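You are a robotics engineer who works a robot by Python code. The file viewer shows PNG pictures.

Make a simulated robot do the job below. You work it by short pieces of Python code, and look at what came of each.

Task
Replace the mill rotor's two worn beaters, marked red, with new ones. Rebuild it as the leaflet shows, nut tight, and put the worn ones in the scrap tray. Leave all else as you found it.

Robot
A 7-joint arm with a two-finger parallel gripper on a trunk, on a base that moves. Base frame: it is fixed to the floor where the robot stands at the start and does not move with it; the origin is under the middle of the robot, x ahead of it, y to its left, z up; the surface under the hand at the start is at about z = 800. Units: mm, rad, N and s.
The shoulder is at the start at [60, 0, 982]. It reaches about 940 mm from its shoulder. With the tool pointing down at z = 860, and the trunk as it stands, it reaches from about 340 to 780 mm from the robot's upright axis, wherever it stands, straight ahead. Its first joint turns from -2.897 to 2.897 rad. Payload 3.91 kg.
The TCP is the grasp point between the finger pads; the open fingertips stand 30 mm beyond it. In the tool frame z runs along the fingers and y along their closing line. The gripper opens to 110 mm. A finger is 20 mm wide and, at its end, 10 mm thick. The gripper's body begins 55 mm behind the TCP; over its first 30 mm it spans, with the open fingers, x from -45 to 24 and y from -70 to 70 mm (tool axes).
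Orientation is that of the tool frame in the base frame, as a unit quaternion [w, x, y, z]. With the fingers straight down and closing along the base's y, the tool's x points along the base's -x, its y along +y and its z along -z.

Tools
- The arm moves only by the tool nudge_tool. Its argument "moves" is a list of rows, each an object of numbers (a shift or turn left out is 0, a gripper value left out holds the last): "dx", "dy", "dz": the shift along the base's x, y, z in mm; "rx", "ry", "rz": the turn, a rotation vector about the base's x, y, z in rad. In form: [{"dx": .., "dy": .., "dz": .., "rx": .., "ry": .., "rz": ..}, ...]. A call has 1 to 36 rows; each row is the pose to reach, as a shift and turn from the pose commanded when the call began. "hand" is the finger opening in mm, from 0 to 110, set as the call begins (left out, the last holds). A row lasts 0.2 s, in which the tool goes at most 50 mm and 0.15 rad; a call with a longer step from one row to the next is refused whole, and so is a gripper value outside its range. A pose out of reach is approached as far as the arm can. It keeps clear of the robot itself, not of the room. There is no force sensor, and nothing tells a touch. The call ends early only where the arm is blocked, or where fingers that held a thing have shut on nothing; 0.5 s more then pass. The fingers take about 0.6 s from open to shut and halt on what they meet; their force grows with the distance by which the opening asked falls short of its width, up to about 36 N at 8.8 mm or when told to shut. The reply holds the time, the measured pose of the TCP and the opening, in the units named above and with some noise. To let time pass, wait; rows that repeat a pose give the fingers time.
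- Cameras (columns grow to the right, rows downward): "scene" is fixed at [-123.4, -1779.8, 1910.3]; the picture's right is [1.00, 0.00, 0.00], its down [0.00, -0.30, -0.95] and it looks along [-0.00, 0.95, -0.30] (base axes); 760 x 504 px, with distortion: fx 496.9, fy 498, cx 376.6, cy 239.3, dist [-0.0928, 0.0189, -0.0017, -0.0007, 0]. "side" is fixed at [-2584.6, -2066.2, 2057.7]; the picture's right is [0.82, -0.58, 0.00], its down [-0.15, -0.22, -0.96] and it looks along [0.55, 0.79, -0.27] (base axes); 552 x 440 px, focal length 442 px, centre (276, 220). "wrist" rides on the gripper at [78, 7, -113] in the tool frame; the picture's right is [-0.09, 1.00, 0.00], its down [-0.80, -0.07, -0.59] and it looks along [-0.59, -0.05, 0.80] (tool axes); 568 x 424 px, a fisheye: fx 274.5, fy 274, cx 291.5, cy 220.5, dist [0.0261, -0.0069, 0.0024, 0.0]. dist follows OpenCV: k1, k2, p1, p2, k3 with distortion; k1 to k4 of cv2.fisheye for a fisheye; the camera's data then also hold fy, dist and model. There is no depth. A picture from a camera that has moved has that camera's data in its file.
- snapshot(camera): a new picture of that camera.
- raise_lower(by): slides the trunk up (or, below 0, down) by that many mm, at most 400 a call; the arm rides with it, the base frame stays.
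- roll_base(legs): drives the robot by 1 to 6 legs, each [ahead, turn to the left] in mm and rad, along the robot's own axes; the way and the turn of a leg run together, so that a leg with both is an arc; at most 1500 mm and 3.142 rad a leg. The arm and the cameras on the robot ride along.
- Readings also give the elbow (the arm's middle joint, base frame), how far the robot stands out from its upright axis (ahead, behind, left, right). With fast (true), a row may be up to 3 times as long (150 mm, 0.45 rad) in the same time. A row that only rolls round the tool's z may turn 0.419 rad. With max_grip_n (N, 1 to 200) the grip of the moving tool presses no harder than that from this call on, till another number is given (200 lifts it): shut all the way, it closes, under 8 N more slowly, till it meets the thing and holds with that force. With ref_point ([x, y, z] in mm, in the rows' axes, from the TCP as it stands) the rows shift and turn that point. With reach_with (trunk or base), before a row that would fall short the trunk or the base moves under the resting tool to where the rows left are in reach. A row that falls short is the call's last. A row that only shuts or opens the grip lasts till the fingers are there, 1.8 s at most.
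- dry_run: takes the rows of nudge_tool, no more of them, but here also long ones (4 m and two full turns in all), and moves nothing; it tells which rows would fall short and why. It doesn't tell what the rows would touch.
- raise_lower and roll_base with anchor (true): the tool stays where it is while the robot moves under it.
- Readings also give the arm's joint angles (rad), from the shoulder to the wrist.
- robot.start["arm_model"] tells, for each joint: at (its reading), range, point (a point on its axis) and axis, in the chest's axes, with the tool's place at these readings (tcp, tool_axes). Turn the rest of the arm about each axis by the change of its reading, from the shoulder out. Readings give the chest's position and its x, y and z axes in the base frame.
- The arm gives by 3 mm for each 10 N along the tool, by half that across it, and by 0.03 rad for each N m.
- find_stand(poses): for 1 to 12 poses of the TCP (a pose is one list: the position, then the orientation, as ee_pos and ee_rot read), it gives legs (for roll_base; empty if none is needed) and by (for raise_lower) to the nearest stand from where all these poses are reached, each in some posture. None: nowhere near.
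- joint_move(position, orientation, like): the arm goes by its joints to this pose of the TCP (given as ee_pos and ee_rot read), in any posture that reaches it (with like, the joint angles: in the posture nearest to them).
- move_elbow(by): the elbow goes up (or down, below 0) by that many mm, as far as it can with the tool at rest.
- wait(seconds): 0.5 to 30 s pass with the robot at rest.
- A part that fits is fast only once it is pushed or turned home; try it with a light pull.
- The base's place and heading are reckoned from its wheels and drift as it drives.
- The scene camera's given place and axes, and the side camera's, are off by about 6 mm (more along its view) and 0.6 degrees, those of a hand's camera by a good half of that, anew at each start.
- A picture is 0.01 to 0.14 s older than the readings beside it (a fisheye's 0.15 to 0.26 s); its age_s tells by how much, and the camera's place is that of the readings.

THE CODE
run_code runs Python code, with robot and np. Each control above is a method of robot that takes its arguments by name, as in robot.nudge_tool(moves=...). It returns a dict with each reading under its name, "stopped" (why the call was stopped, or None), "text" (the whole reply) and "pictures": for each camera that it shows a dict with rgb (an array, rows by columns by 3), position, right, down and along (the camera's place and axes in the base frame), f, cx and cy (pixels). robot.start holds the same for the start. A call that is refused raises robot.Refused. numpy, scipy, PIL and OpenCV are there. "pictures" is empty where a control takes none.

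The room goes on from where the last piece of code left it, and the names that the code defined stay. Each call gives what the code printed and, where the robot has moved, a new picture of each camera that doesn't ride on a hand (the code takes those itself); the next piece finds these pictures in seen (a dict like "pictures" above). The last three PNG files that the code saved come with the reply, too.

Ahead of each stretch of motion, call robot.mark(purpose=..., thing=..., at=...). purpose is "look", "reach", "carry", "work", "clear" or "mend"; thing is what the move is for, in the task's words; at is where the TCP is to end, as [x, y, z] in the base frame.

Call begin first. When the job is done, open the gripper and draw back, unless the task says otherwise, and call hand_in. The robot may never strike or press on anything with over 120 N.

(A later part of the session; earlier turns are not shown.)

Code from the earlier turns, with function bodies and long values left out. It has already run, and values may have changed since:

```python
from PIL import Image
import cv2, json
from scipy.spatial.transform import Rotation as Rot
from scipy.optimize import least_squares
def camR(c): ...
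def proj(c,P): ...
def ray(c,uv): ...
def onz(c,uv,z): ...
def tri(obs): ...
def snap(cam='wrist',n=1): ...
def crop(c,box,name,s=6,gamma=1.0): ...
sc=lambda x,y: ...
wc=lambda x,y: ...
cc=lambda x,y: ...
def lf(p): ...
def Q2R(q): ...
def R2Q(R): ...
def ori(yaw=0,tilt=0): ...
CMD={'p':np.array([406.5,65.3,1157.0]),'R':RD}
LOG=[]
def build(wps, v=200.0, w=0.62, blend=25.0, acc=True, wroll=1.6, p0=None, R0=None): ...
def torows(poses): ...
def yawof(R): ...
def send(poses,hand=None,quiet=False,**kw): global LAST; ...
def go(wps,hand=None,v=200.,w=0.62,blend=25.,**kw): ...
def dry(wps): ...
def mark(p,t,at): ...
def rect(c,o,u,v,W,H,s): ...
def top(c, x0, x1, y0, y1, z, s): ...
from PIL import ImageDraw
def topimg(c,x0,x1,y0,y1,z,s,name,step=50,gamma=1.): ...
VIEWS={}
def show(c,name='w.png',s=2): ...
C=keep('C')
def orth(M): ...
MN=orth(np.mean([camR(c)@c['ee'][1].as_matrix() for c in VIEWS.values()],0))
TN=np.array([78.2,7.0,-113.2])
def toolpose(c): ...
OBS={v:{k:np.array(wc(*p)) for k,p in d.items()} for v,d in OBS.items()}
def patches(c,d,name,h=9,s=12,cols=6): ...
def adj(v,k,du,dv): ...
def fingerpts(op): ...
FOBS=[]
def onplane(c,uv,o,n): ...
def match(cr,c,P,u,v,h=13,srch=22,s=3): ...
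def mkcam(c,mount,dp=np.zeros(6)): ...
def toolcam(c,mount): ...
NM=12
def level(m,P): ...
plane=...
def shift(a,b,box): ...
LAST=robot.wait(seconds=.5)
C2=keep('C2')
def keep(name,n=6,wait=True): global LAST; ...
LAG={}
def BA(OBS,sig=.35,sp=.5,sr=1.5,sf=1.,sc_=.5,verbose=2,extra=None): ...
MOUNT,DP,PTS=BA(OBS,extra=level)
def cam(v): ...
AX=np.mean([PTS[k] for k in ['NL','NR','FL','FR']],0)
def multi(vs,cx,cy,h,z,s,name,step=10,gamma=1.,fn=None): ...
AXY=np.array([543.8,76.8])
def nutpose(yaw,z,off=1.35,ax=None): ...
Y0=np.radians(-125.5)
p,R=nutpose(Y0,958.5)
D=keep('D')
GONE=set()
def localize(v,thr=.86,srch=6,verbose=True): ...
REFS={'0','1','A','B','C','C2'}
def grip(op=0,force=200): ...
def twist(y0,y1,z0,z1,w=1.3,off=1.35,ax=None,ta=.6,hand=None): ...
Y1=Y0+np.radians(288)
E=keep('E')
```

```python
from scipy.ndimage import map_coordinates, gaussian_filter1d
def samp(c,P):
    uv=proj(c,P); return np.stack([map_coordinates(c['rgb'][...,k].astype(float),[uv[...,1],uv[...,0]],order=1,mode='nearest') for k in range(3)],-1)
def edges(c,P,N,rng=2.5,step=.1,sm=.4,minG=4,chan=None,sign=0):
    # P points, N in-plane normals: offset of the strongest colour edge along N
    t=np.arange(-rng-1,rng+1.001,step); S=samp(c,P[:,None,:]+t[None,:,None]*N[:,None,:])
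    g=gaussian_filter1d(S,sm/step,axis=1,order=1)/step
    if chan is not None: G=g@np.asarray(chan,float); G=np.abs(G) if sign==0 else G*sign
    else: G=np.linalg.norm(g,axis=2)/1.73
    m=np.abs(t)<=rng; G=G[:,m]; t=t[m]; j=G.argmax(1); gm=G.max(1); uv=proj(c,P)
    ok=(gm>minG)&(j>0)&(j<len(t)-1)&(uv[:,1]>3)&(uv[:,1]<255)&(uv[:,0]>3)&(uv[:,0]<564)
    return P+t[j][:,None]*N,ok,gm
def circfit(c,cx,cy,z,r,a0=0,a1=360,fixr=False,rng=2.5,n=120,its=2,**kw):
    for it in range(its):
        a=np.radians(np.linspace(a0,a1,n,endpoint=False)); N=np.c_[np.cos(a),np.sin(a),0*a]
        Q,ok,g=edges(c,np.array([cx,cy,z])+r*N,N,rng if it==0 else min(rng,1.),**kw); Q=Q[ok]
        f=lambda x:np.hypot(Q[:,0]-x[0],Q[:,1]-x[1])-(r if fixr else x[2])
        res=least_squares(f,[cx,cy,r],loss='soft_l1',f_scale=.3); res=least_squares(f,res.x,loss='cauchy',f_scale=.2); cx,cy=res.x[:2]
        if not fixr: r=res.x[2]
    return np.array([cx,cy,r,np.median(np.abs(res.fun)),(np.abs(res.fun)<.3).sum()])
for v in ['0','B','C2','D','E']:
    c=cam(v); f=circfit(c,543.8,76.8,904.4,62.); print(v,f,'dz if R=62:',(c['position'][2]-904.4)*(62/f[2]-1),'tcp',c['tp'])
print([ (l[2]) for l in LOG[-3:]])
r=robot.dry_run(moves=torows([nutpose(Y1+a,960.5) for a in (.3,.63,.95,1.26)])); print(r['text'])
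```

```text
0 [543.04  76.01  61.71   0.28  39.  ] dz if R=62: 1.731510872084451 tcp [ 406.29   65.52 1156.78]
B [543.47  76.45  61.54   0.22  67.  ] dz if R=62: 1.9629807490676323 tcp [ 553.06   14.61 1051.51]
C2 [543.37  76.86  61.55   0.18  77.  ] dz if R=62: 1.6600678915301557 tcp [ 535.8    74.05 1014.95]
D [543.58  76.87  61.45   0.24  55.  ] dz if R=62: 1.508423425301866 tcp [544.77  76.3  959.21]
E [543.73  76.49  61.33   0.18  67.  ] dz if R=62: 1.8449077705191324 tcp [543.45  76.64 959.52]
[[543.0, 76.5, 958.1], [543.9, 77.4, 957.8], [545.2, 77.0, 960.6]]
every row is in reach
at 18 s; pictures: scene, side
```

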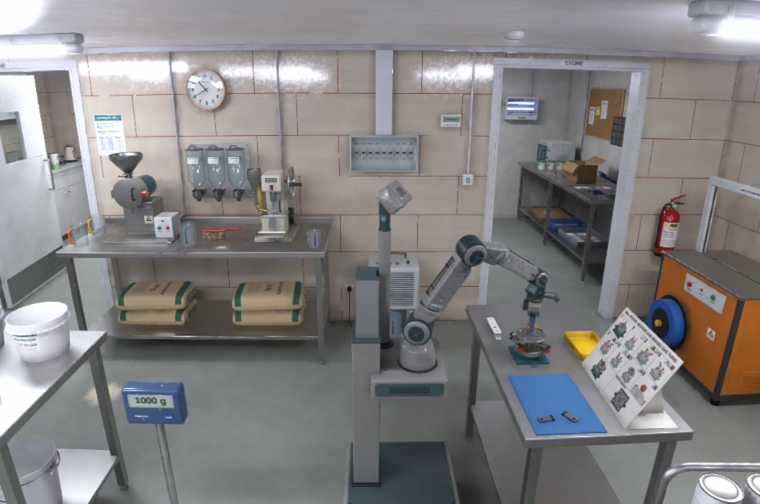

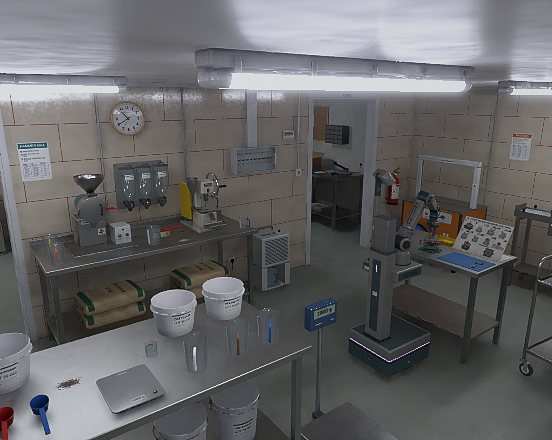

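```python
YA,YB=np.radians(-161.5),np.radians(198.5)
twist(Y1,YB,960.5,962.5,w=1.1)
F=keep('F'); localize('F'); print(LAST['joint angles'],LAST['elbow'])
def disch(v):
    c=cam(v); f=circfit(c,543.8,76.8,904.4,61.5); dz=(c['position'][2]-904.4)*(61.5/f[2]-1); print(v,f,'tcp z by disc',c['tp'][2]+dz)
for v in 'DEF': disch(v)
print(shift(E,F,(265,185,315,225)))
```

```text
t 19.7 pos [545.2, 76.9, 960.8] err [ 0.97  1.38 -1.7 ] rot err(mrad) [2. 0. 4.] open 38.9 j7 -3.016
F cmd [544.23  75.52 962.5 ] ee-cmd [ 0.97  1.38 -1.7 ] camtcp-cmd [ 0.9   0.8  -2.52] rot [0.1 1.1 6.8] open 38.9
 loc F dp [-1.37  0.37  0.61 -2.86 -0.02 -1.82] vis-cmd [-0.41  1.51 -1.53] rot [-1.8  0.7  4.9] {'FL': 0.3, 'FR': 0.3, 'b1': 0.4, 'm2': 0.2, 'r1': 0.1, 'r2': 0.0, 'r3': 0.1, 'rs': 0.1}
[0.398, 0.466, 0.726, 1.763, -0.349, 1.049, -3.016] [248.5, -53.9, 1310.3]
D [543.57  76.87  61.46   0.24  54.  ] tcp z by disc 959.3176565371579
E [543.73  76.48  61.32   0.18  65.  ] tcp z by disc 960.0116892194243
F [544.    76.88  61.81   0.29  53.  ] tcp z by disc 960.1140293792938
(array([-1.33,  0.59], dtype=float32), 0.8105090974606736)
at 20 s; pictures: scene, side
```

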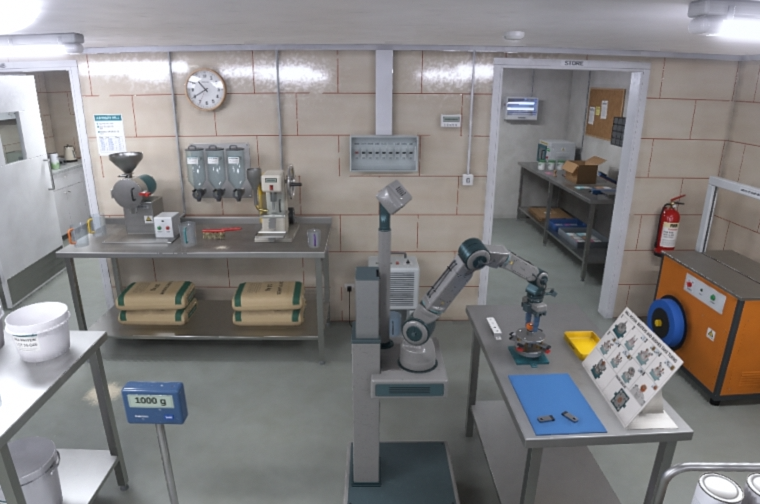

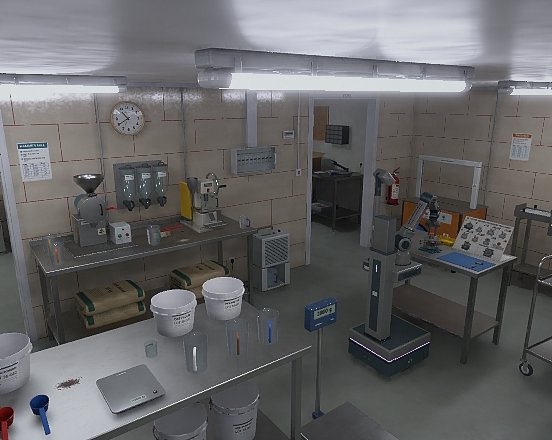

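```python
TURNED=324
def unscrew(z0,z1,name):
    global TURNED
    mark('work','nut',nutpose(YB,z1)[0])
    grip(54)
    twist(YB,YA,CMD['p'][2],z0,w=1.9,ta=.4)
    a=keep(name+'a'); localize(name+'a')
    grip(0)
    twist(YA,YB,z0,z1,w=1.5); TURNED+=360
    b=keep(name+'b'); localize(name+'b'); disch(name+'a'); disch(name+'b'); show(b,'a.png')
unscrew(959.5,963.5,'G')
multi(['D','Ga','Gb'],545,78,30,[947.5,949,950.5],8,'b.png')
```

```text
t 20.8 pos [545.4, 76.2, 963.3] err [1.17 0.68 0.8 ] rot err(mrad) [ 2.  2. -1.] open 53.9 j7 -3.012
t 25.1 pos [544.1, 76.3, 959.1] err [-0.13  0.78 -0.4 ] rot err(mrad) [-0.  2. -3.] open 53.9 j7 2.77
Ga cmd [544.23  75.52 959.5 ] ee-cmd [-0.23  0.28 -0.4 ] camtcp-cmd [ 0.87  0.16 -0.96] rot [-1.3  1.5 -2.6] open 53.9
 loc Ga dp [-0.58 -0.53  0.69 -2.41  0.39 -0.89] vis-cmd [-0.26 -0.3   0.02] rot [-3.2  2.1 -3. ] {'FL': 0.1, 'FR': 0.1, 'b1': 0.6, 'm2': 0.2, 'r1': 0.1, 'r2': 0.1, 'r3': 0.0, 'rs': 0.1}
t 26.1 pos [543.2, 77.8, 958.1] err [-1.03  2.28 -1.4 ] rot err(mrad) [-1.  4.  1.] open 38.7 j7 2.766
t 31.3 pos [543.3, 76.6, 960.9] err [-0.93  1.08 -2.6 ] rot err(mrad) [-1.  4.  4.] open 38.7 j7 -2.988
Gb cmd [544.23  75.52 963.5 ] ee-cmd [-0.93  1.08 -2.6 ] camtcp-cmd [ 1.02  1.24 -1.99] rot [2.4 3.4 5.7] open 38.7
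 loc Gb dp [-0.67  0.25  0.06 -1.9  -0.61 -1.37] vis-cmd [-0.64  1.31 -2.21] rot [-1.   3.   4.7] {'FL': 0.1, 'FR': 0.2, 'b1': 0.3, 'm2': 0.2, 'r1': 0.2, 'r2': 0.1, 'r3': 0.0, 'rs': 0.1}
Ga [543.83  76.82  61.67   0.24  56.  ] tcp z by disc 959.0617446341944
Gb [543.77  76.78  61.8    0.2   60.  ] tcp z by disc 960.4632840160134
at 32 s; pictures: scene, side, a.png, b.png
```

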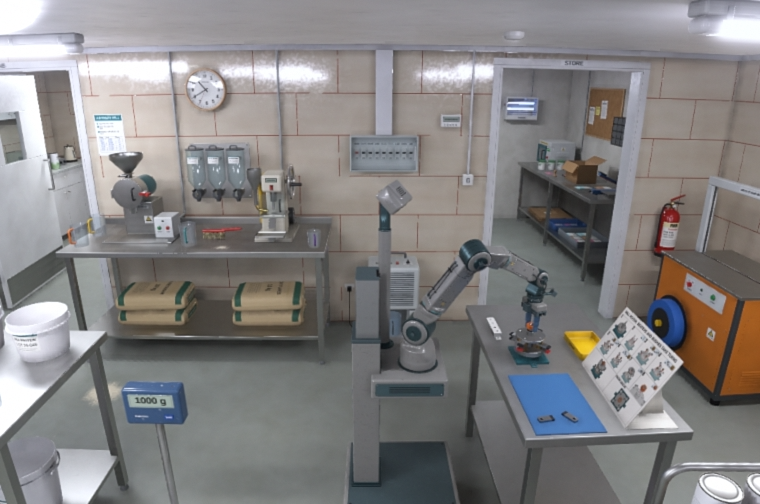

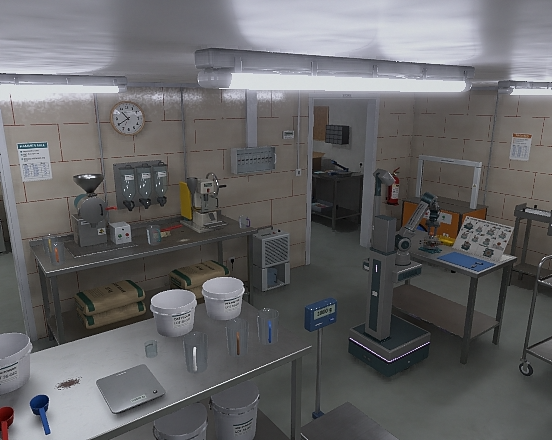

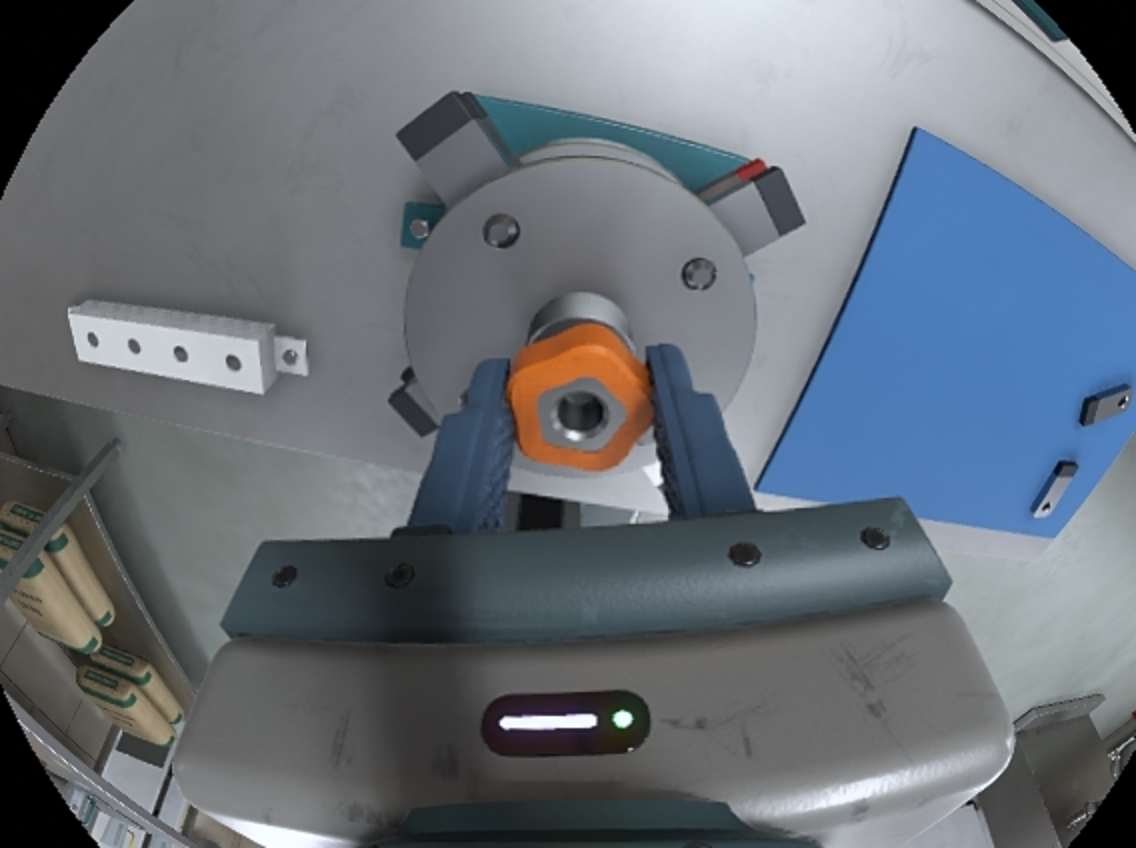

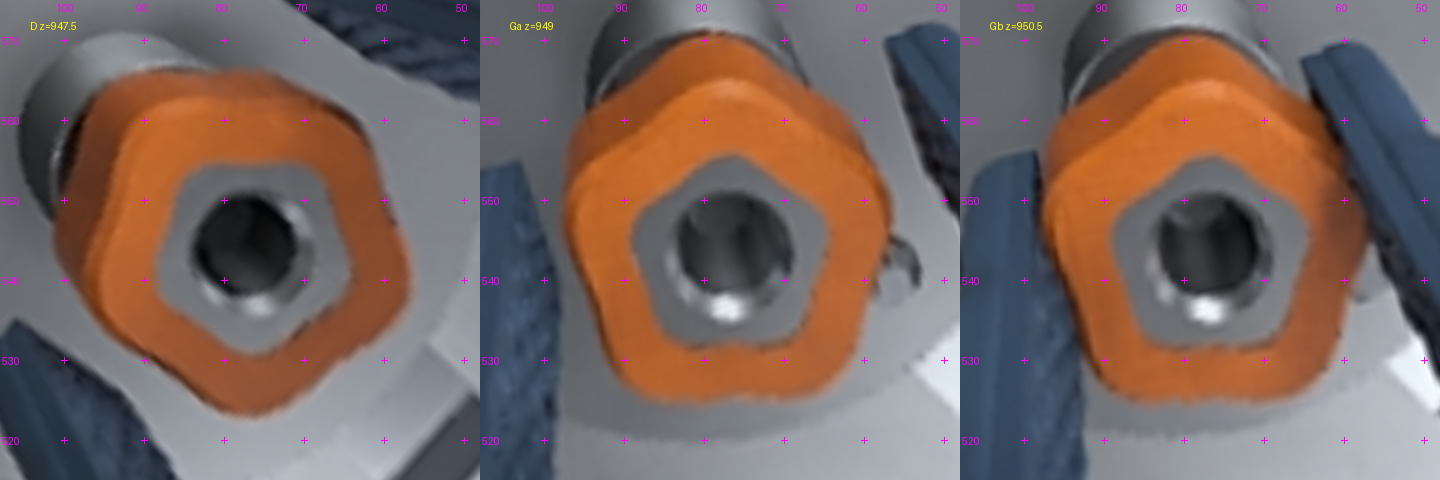

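```python
OFF=.6
def unscrew(z0,z1,name):
    global TURNED
    mark('work','nut',nutpose(YB,z1,OFF)[0])
    grip(54)
    twist(YB,YA,CMD['p'][2],z0,w=1.9,ta=.4,off=OFF)
    grip(0)
    twist(YA,YB,z0,z1,w=1.5,off=OFF); TURNED+=360
    b=keep(name); localize(name); disch(name); show(b,'a.png')
unscrew(961,965,'H')
multi(['Ga','Gb','H'],545,78,30,[949,950.5,952],8,'b.png')
```

```text
t 32.5 pos [543.0, 74.6, 962.2] err [-1.23 -0.92 -1.3 ] rot err(mrad) [2. 0. 1.] open 53.9 j7 -2.99
t 36.8 pos [544.3, 76.8, 961.5] err [0.31 0.57 0.5 ] rot err(mrad) [ 4. -1. -1.] open 53.9 j7 2.787
t 37.7 pos [543.7, 77.1, 960.9] err [-0.29  0.87 -0.1 ] rot err(mrad) [ 6.  1. -1.] open 38.7 j7 2.787
t 42.9 pos [544.2, 77.1, 961.7] err [ 0.21  0.87 -3.3 ] rot err(mrad) [4. 1. 2.] open 38.7 j7 -2.974
H cmd [543.99  76.23 965.  ] ee-cmd [ 0.21  0.87 -3.3 ] camtcp-cmd [ 0.61  1.1  -3.49] rot [3.1 0.9 4.5] open 38.7
 loc H dp [-0.29 -0.19  1.4  -2.09 -0.68 -1.54] vis-cmd [ 0.12  0.86 -2.  ] rot [1.4 0.1 1.9] {'FL': 0.1, 'FR': 0.1, 'b1': 0.3, 'm2': 0.2, 'r1': 0.1, 'r2': 0.0, 'r3': 0.1, 'rs': 0.1}
H [543.9   76.9   61.77   0.22  54.  ] tcp z by disc 962.2320777807442
at 43 s; pictures: scene, side, a.png, b.png
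```

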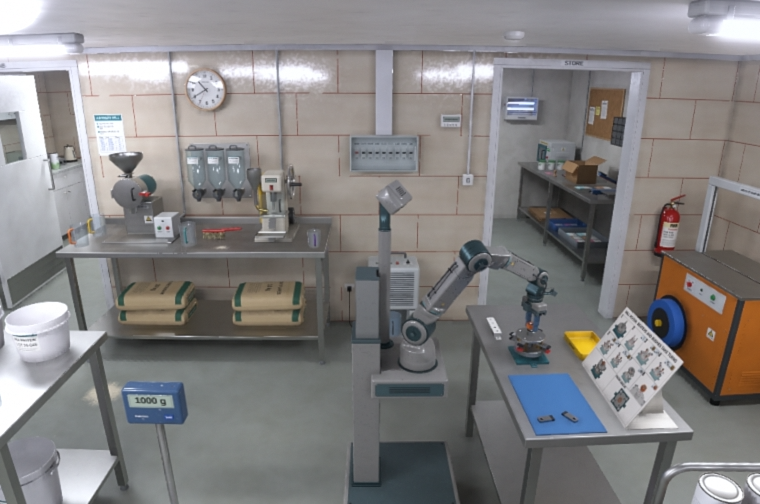

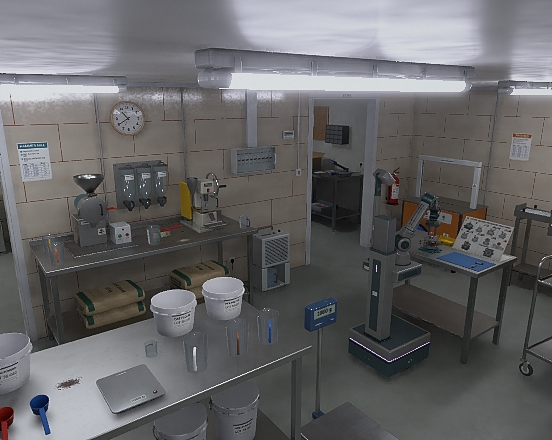

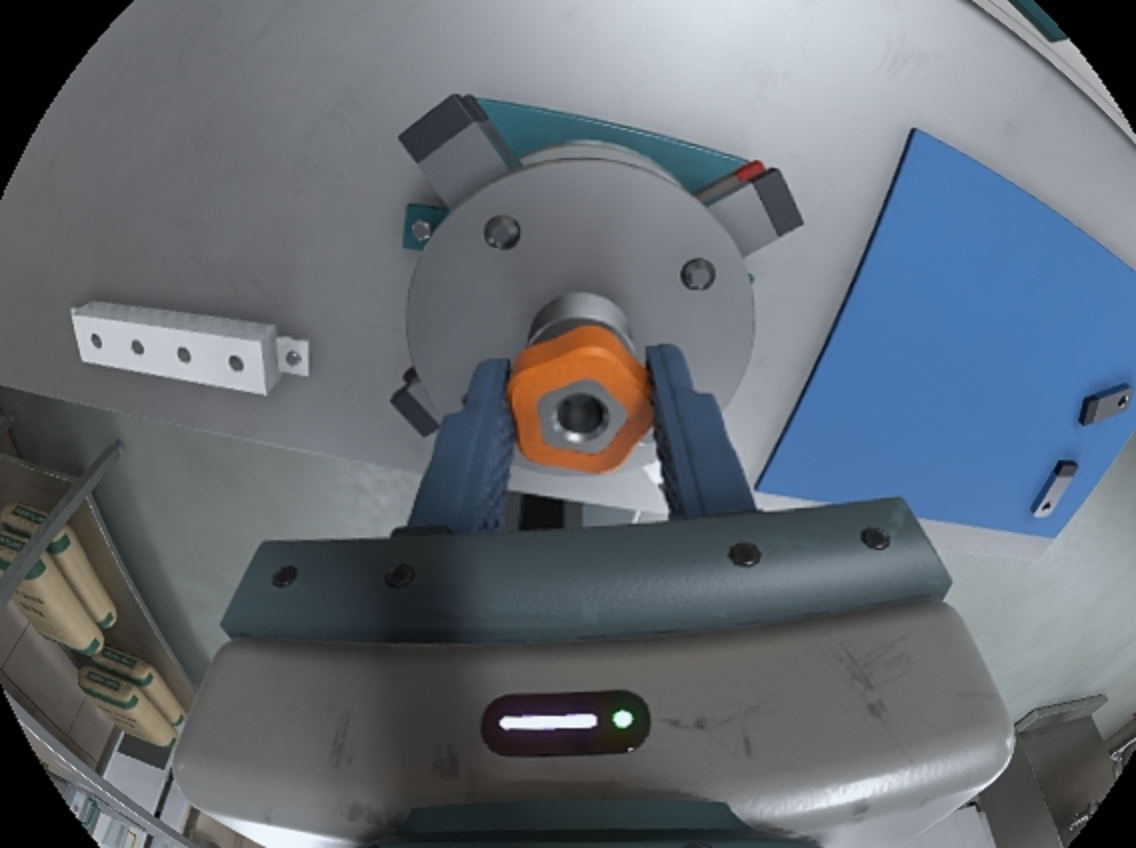

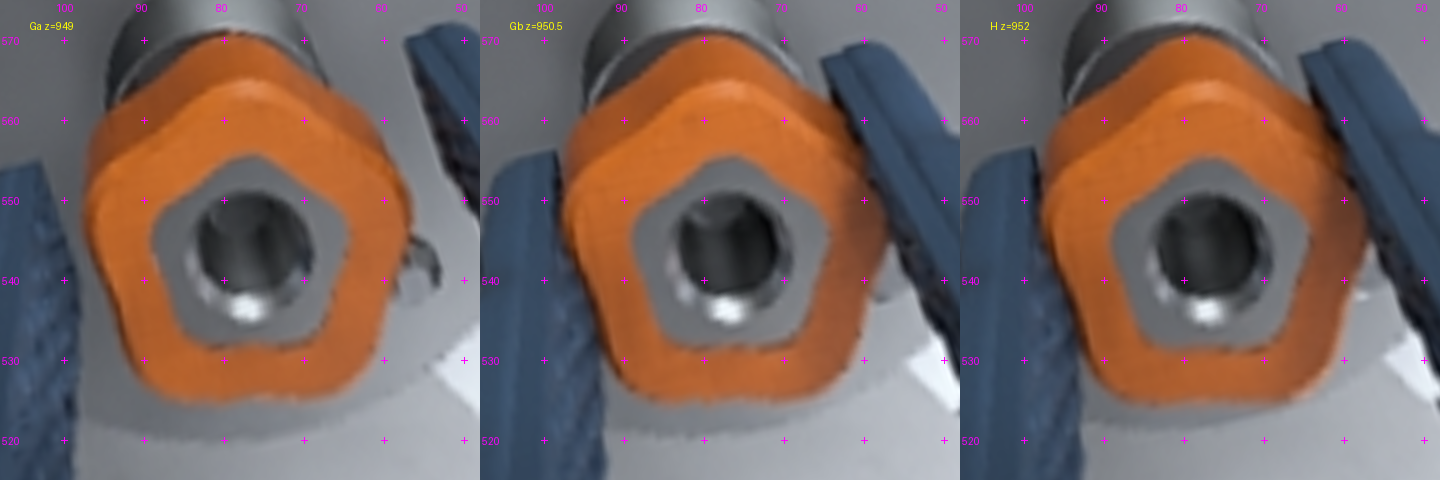

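```python
unscrew(963,967,'I')
multi(['Gb','H','I'],545,78,30,[950.5,952,953.6],8,'b.png')
```

```text
t 44.2 pos [543.1, 76.5, 964.4] err [-0.89  0.27 -0.6 ] rot err(mrad) [ 4. -1.  2.] open 54.2 j7 -2.978
t 48.5 pos [544.9, 76.3, 962.3] err [ 0.91  0.07 -0.7 ] rot err(mrad) [ 0.  0. -3.] open 54.2 j7 2.803
t 49.4 pos [543.3, 78.2, 962.2] err [-0.69  1.97 -0.8 ] rot err(mrad) [ 0.  0. -1.] open 39.0 j7 2.803
t 54.5 pos [542.9, 77.7, 964.2] err [-1.09  1.47 -2.8 ] rot err(mrad) [3. 5. 2.] open 39.0 j7 -2.96
I cmd [543.99  76.23 967.  ] ee-cmd [-1.09  1.47 -2.8 ] camtcp-cmd [ 0.43  1.36 -2.56] rot [2.5 2.4 4.2] open 39.0
 loc I dp [-0.06 -0.76  0.64 -2.36 -0.27 -0.92] vis-cmd [-0.39  0.68 -2.04] rot [0.7 2.3 3.4] {'FL': 0.0, 'FR': 0.1, 'b1': 0.3, 'm2': 0.2, 'r1': 0.1, 'r2': 0.2, 'r3': 0.1, 'rs': 0.1}
I [543.98  76.94  61.81   0.2   56.  ] tcp z by disc 964.0951149141124
at 55 s; pictures: scene, side, a.png, b.png
```

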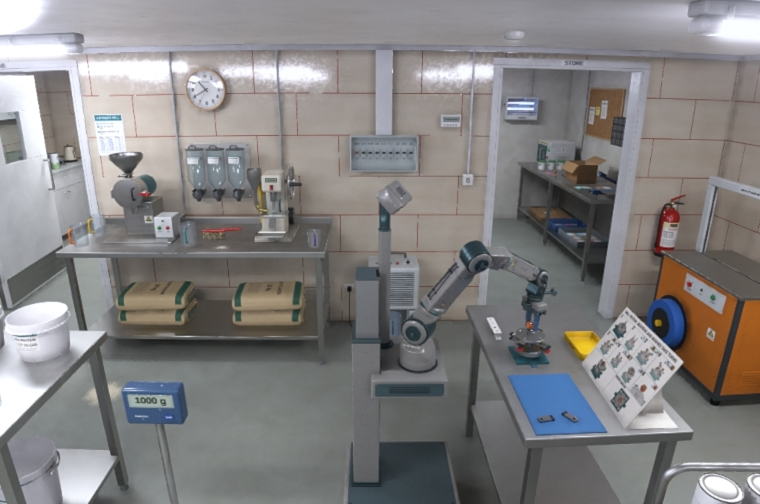

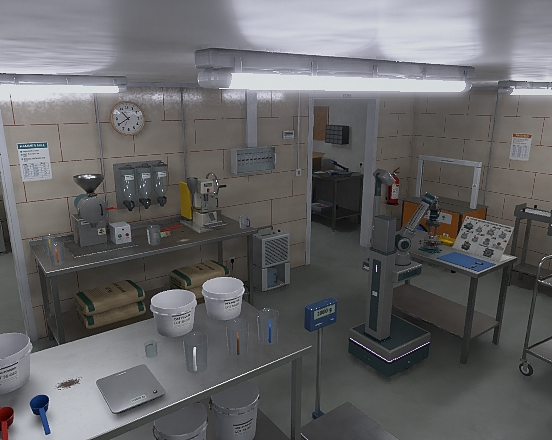

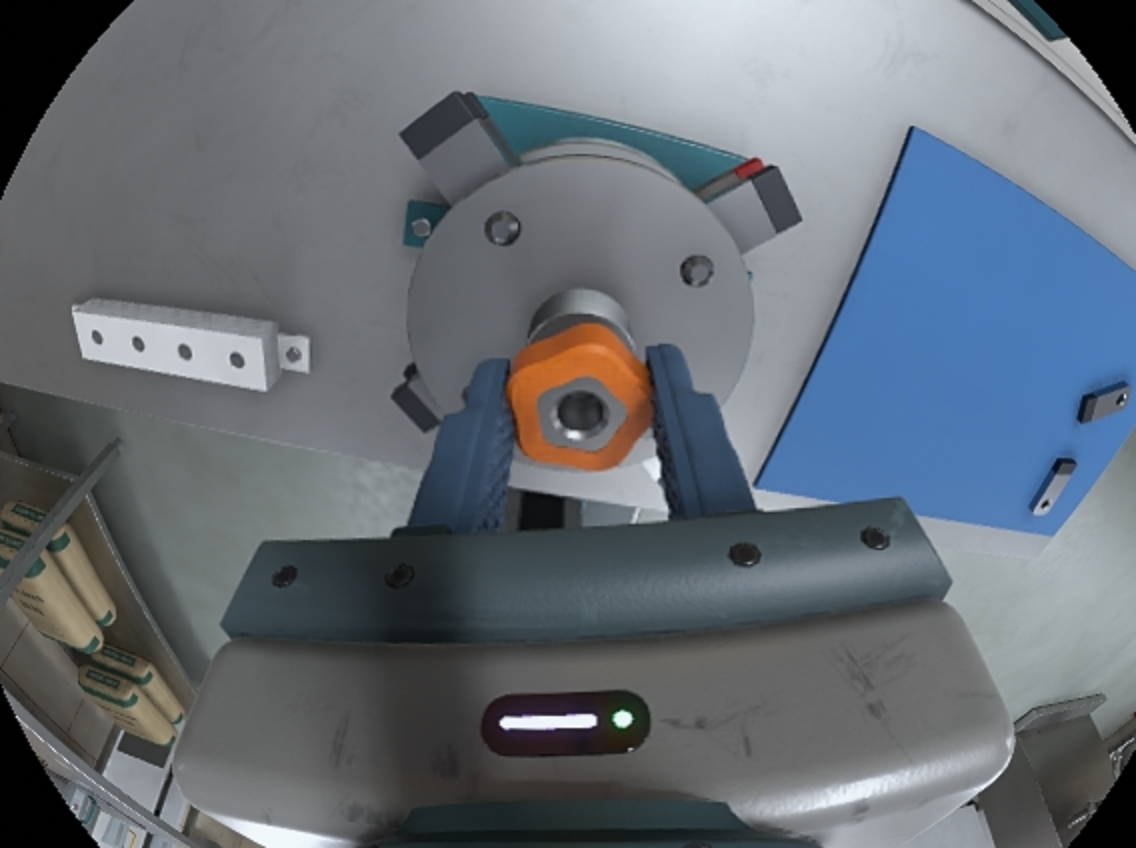

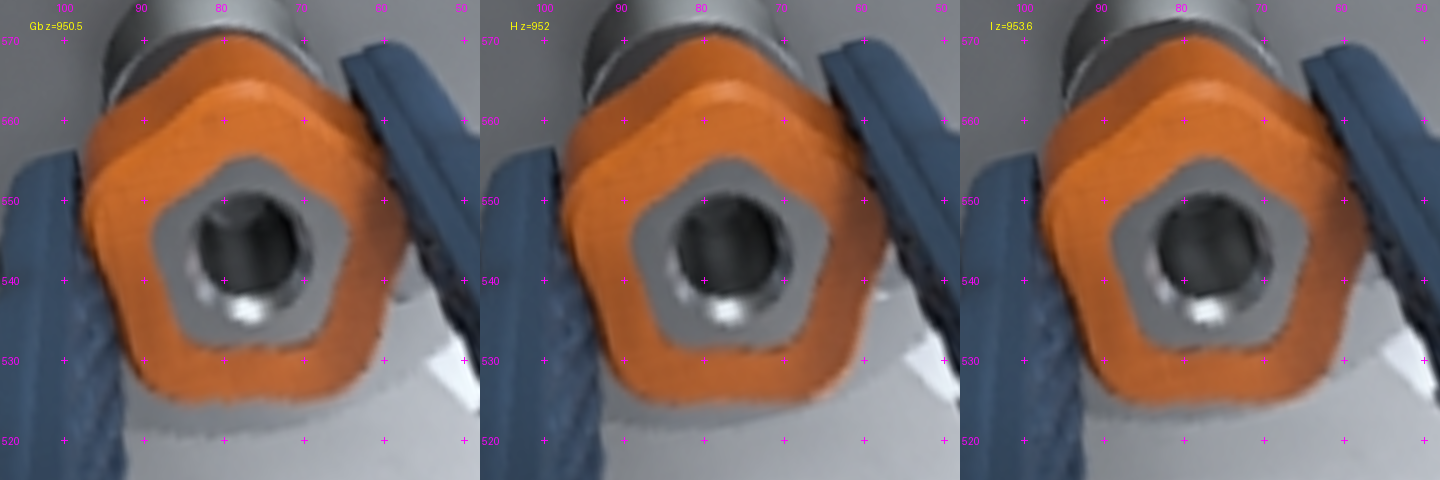

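```python
unscrew(964.7,968.7,'J')
multi(['H','I','J'],545,78,30,[952,953.6,955.3],8,'b.png')
```

```text
t 55.7 pos [544.3, 75.5, 967.7] err [ 0.31 -0.73  0.7 ] rot err(mrad) [ 2. -2.  1.] open 54.0 j7 -2.965
t 60.0 pos [543.6, 75.6, 964.6] err [-0.39 -0.63 -0.1 ] rot err(mrad) [-0.  2. -5.] open 54.0 j7 2.817
t 60.9 pos [544.6, 77.5, 965.1] err [0.61 1.27 0.4 ] rot err(mrad) [ 4.  1. -3.] open 38.8 j7 2.815
t 66.0 pos [544.1, 76.5, 968.3] err [ 0.11  0.27 -0.4 ] rot err(mrad) [2. 2. 1.] open 38.8 j7 -2.943
J cmd [543.99  76.23 968.7 ] ee-cmd [ 0.11  0.27 -0.4 ] camtcp-cmd [ 1.52  0.7  -1.15] rot [ 0.5  3.3 -1.9] open 38.8
 loc J dp [-0.82 -0.52  0.48 -1.37  0.02 -0.55] vis-cmd [ 0.03 -0.05 -0.33] rot [-0.3  2.8 -1.2] {'FL': 0.1, 'FR': 0.1, 'b1': 0.5, 'm2': 0.2, 'r1': 0.2, 'r2': 0.1, 'r3': 0.1, 'rs': 0.1}
J [543.68  76.85  61.76   0.27  52.  ] tcp z by disc 967.6270711198907
at 67 s; pictures: scene, side, a.png, b.png
```

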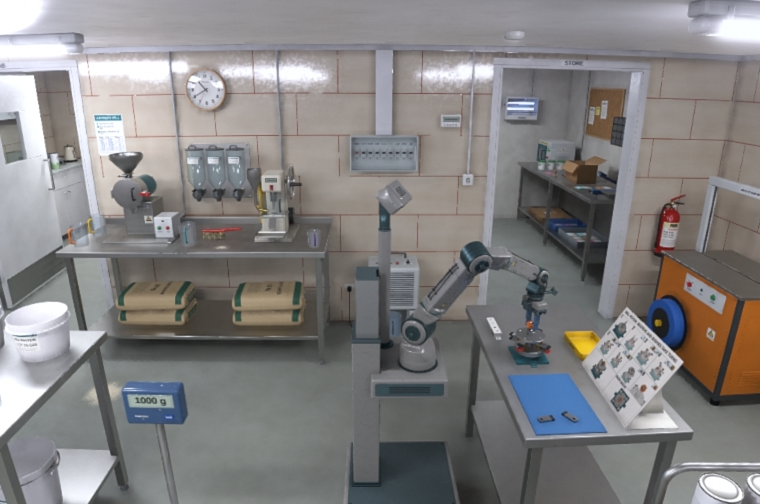

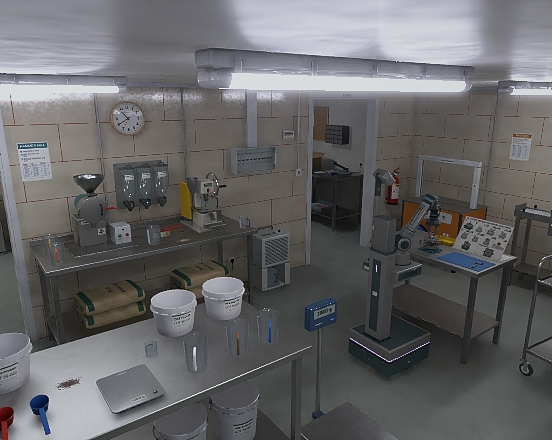

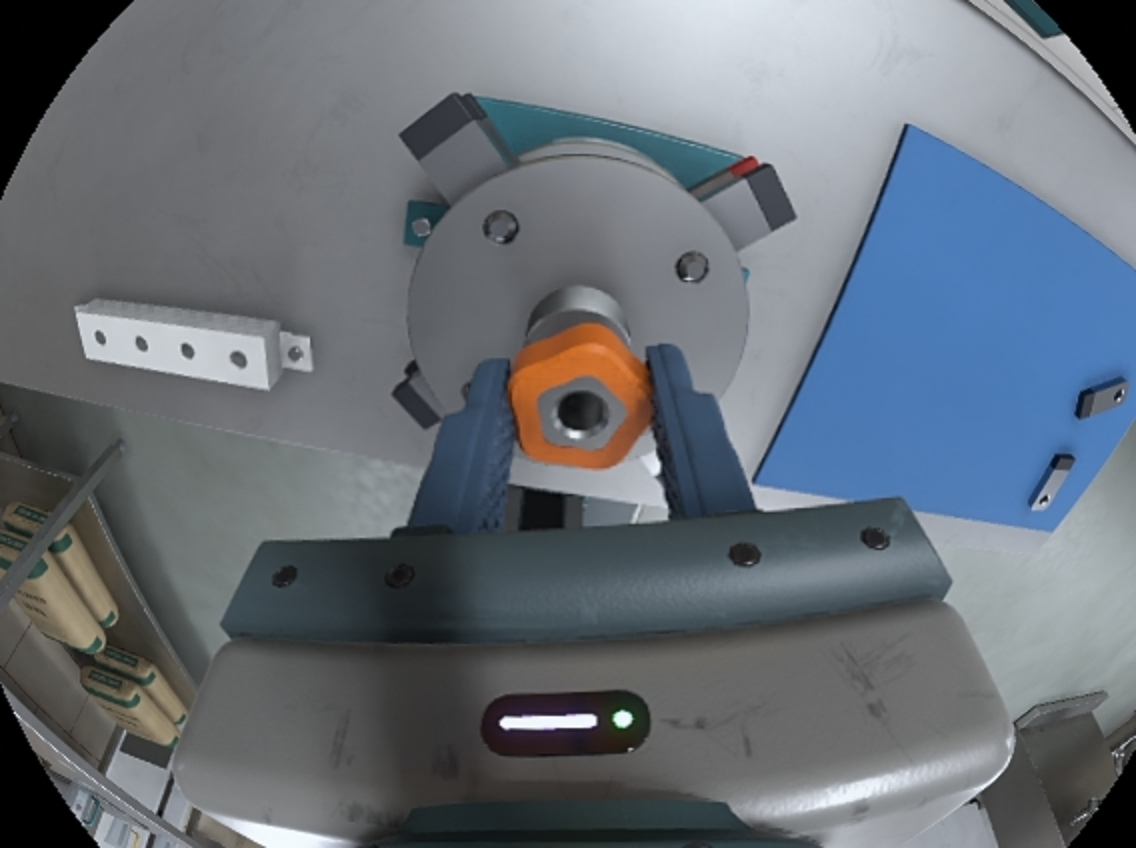

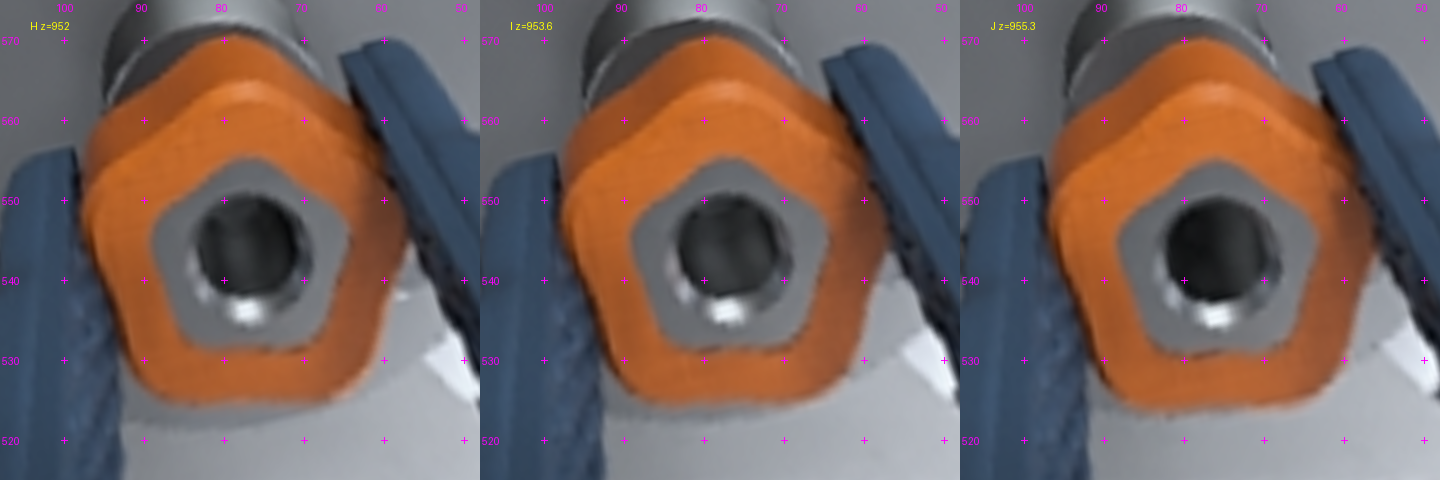

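```python
sub={v:OBS[v] for v in ['0','A','B','C','1','C2','D','E','Ga','J']}
m,dp,P=BA(sub,extra=level)
def cyl(v,cx,cy,r,z0,z1,s=10,half=80):
    c=cam(v); a0=np.arctan2(c['position'][1]-cy,c['position'][0]-cx)
    a=a0+np.radians(np.linspace(-half,half,400)); z=z1-(np.arange(int((z1-z0)*s))+.5)/s; Aa,Z=np.meshgrid(a,z)
    uv=proj(c,np.stack([cx+r*np.cos(Aa),cy+r*np.sin(Aa),Z],-1)).astype(np.float32)
    im=Image.fromarray(cv2.remap(c['rgb'],uv[...,0],uv[...,1],cv2.INTER_CUBIC)); d=ImageDraw.Draw(im)
    for zz in np.arange(np.ceil(z0/5)*5,z1,5): d.line([195,(z1-zz)*s,205,(z1-zz)*s],fill=(255,0,255)); d.text((208,(z1-zz)*s-5),'%g'%zz,fill=(255,0,255))
    return np.array(im)
Image.fromarray(np.hstack([cyl(v,543.8,76.8,16,895,940) for v in ['0','D','E','J']])).save('a.png')
for v,a in (('D',54),('E',-18),('J',18),('0',180)): print(v,circfit(cam(v),543.8,76.8,904.4,16,a-60,a+60,n=60,minG=2))
```

```text
mount [ 3.39  0.26 -0.99 -7.17 -5.96 -7.8   0.03 -0.09 -0.12 -0.47  0.49 -0.04] 
 sd [0.56 0.28 0.86 2.08 2.2  1.49 0.95 0.47 0.47 0.12 0.25 0.49] cost 27.67468588258931 182
finger res [-0.13 -0.35  0.32  0.06  0.23  0.36 -0.48  0.14 -0.23 -0.01 -0.33 -0.06  0.2   0.   -0.39 -0.24]
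0 [ 0.04  0.35  0.27  0.22 -0.33  1.72] rms 0.2 {}
A [  2.26  -0.19   0.52   0.95 -12.03   9.02] rms 0.1 {}
B [ 1.9  -4.4   1.13 -6.27  2.23 35.93] rms 0.12 {}
C [ 0.94 -2.01  1.06  0.4  -0.44 21.46] rms 0.1 {}
1 [-4.61  2.76  1.04 -0.81 10.74 -0.4 ] rms 0.05 {}
C2 [ 0.21  0.08 -0.61  0.19 -0.28 -0.55] rms 0.08 {}
D [ 0.8  -0.01  0.32  0.23 -0.56 -0.51] rms 0.13 {}
E [-0.43 -0.05 -0.44  0.23 -0.2  -0.52] rms 0.2 {}
Ga [-0.17 -0.26  0.19 -0.77  0.36  0.01] rms 0.06 {}
J [-0.39 -0.24  0.04  0.06  0.09  0.43] rms 0.07 {}
FL [576.12 110.26 903.62] [0.36 0.31 0.84]
FR [577.18  45.09 903.59] [0.35 0.3  0.83]
NL [510.86 109.38 903.65] [0.39 0.34 0.84]
NR [511.87  43.9  903.59] [0.37 0.35 0.84]
b1 [ 461.97 -363.73  812.85] [0.98 1.94 1.76]
b2 [ 578.31 -366.68  812.91] [1.09 1.92 1.8 ]
bs [542.26 159.38 805.39] [0.45 0.47 1.62]
m1 [417.18 -76.12 802.44] [0.64 0.72 1.25]
m2 [666.04 -72.2  802.3 ] [0.66 0.66 1.25]
m3 [ 423.88 -434.59  802.29] [1.26 2.01 1.29]
r1 [450.86 266.16 819.52] [0.62 0.76 1.13]
r2 [450.24 305.66 819.52] [0.68 0.9  1.14]
r3 [449.67 345.68 819.51] [0.74 1.05 1.15]
r4 [449.04 386.04 819.5 ] [0.85 1.23 1.16]
rs [451.46 234.3  803.16] [0.65 0.71 1.3 ]
D [543.49  76.48  18.04   0.08  58.  ]
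E [545.34  75.96  15.88   0.08  43.  ]
J [543.35  76.88  17.93   0.1   54.  ]
0 [542.26  77.41  16.51   0.15  48.  ]
at 67 s; pictures: a.png
```

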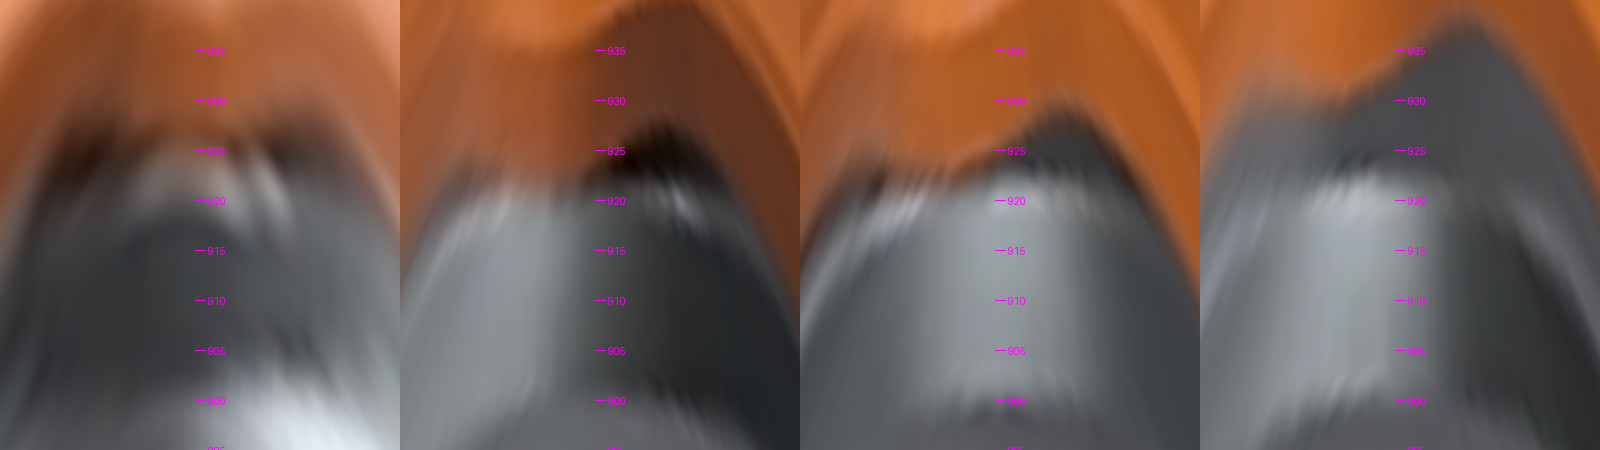

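```python
MOUNT=m; DP.update(dp); PTS.update(P); REFS|={'D','E','Ga','J'}
AX=np.mean([PTS[k] for k in ['NL','NR','FL','FR']],0); print(AX)
NUTXY=np.array([465.,-255.])
mark('carry','nut',[465,-255,838])
p=CMD['p'].copy()
go([(p+[0,0,22],None,45),(p+[0,0,36],None,90),([522,-25,995],ori(np.radians(160)))],v=170,w=.68,blend=12)
K=keep('K'); localize('K'); show(K,'a.png')
multi(['K','K','K'],545,78,30,[904,924,940],8,'b.png')
```

```text
[544.01  77.16 903.61]
t 69.0 pos [522.0, -25.9, 993.5] err [ 0.  -0.9 -1.5] rot err(mrad) [ 2. -0.  1.] open 38.8 j7 -2.578
K cmd [522. -25. 995.] ee-cmd [ 0.2 -0.6 -1.4] camtcp-cmd [ 0.77 -0.92 -1.85] rot [-0.5 -0.5  2.7] open 38.8
 loc K dp [ 0.75  0.27  0.35 -1.04 -0.32  1.83] vis-cmd [ 1.22 -0.49 -1.26] rot [-1.3 -0.6  4.8] {'b1': 0.4, 'm1': 0.6, 'r1': 0.1, 'r2': 0.1, 'rs': 0.1}
at 69 s; pictures: scene, side, a.png, b.png
```

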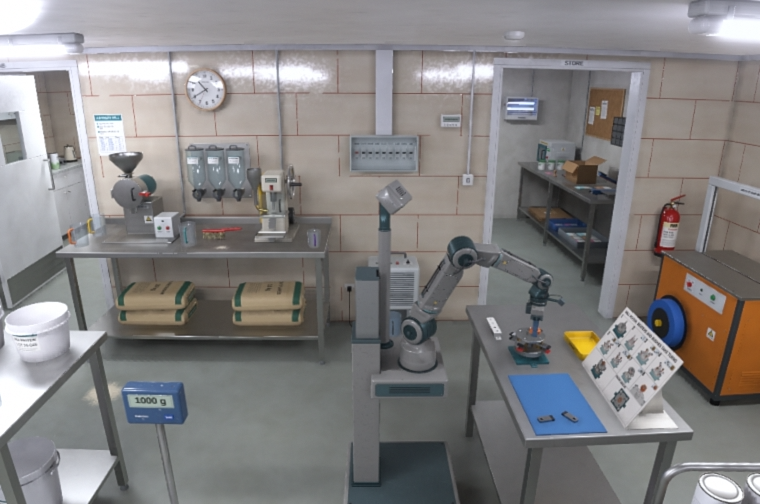

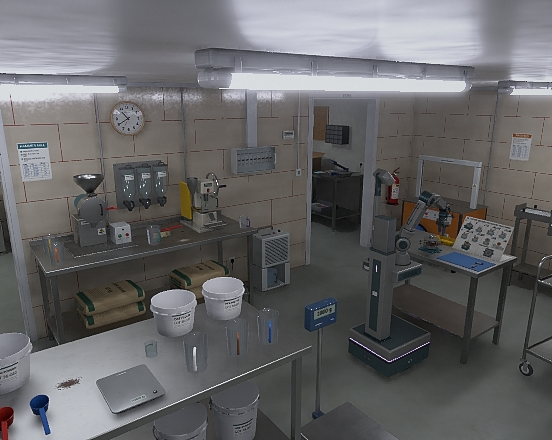

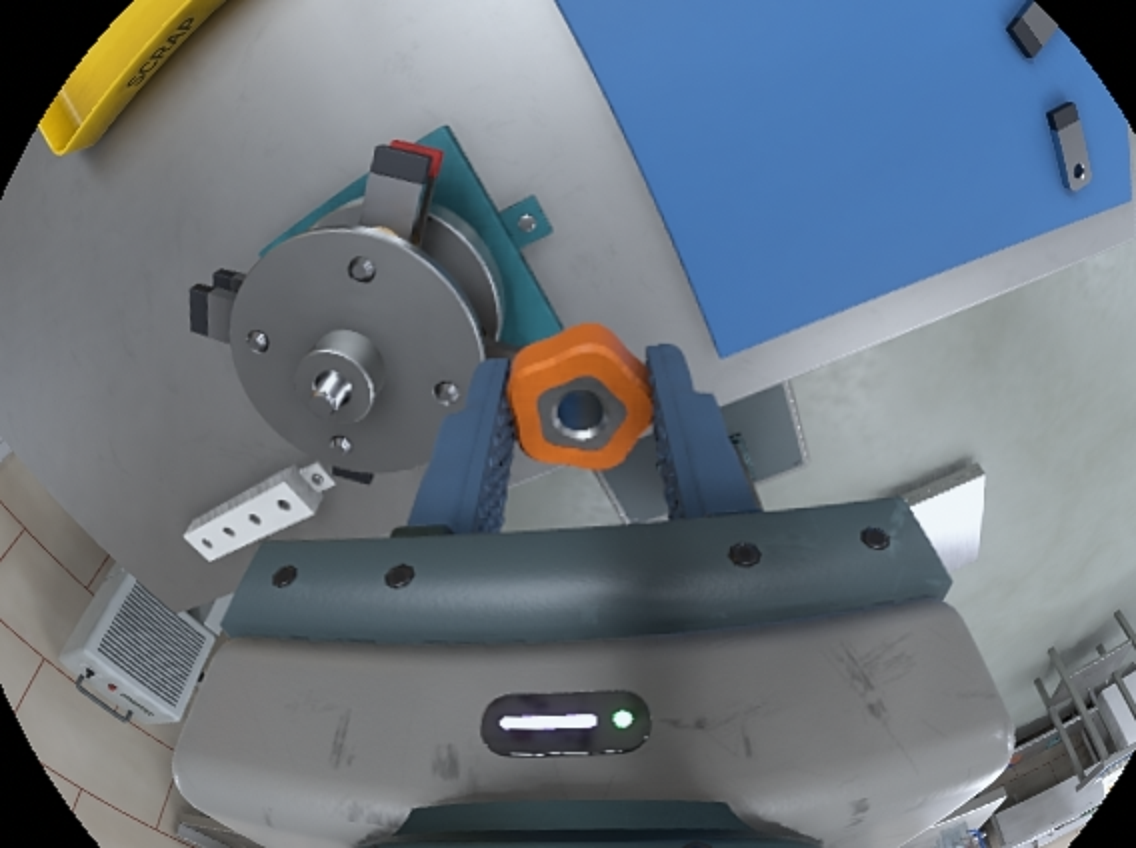

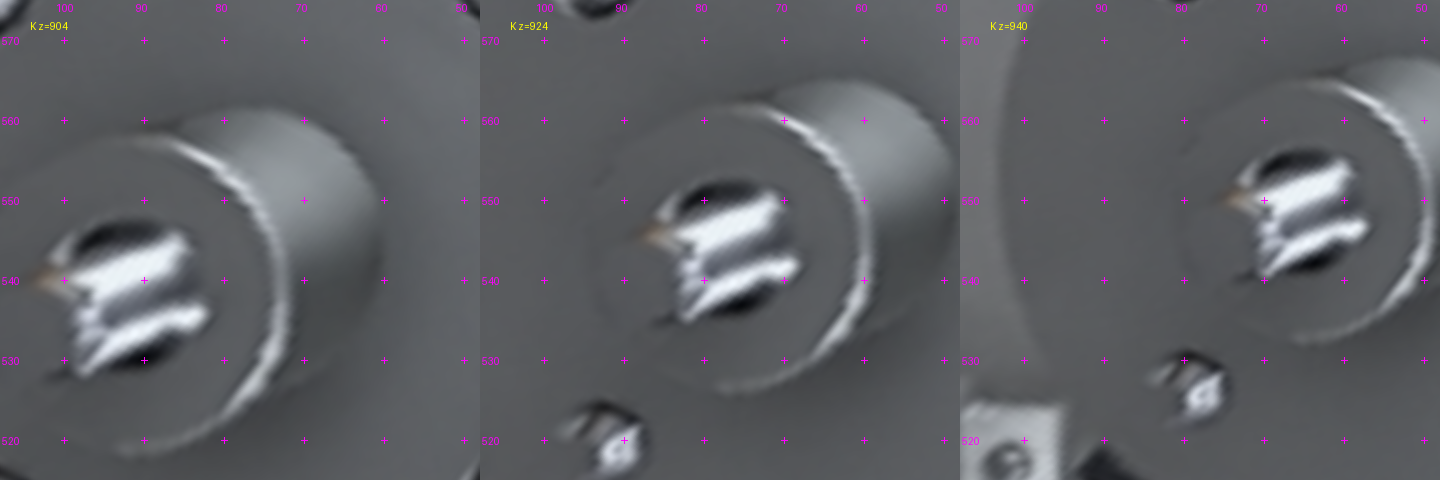

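```python
RN=ori(np.radians(100))
go([([480,-200,930],ori(np.radians(115))),([465,-255,865],RN),([465,-255,845],RN,90),([465,-255,837.5],RN,30)],v=190,w=.68,blend=25)
Lv=keep('L'); localize('L'); show(Lv,'a.png')
NUTSET=(CMD['p'].copy(),CMD['R'])
print(shift(K,Lv,(265,185,315,225)))
```

```text
t 72.0 pos [464.7, -255.5, 839.3] err [-0.3 -0.5  1.8] rot err(mrad) [-3. -3. -3.] open 38.8 j7 -2.026
L cmd [ 465.  -255.   837.5] ee-cmd [-0.3 -0.5  1.8] camtcp-cmd [-0.3  -1.99  1.84] rot [-2.  -1.2 -0.7] open 38.8
few features []
(array([-1.12,  0.45], dtype=float32), 0.7892863479546794)
at 73 s; pictures: scene, side, a.png
```

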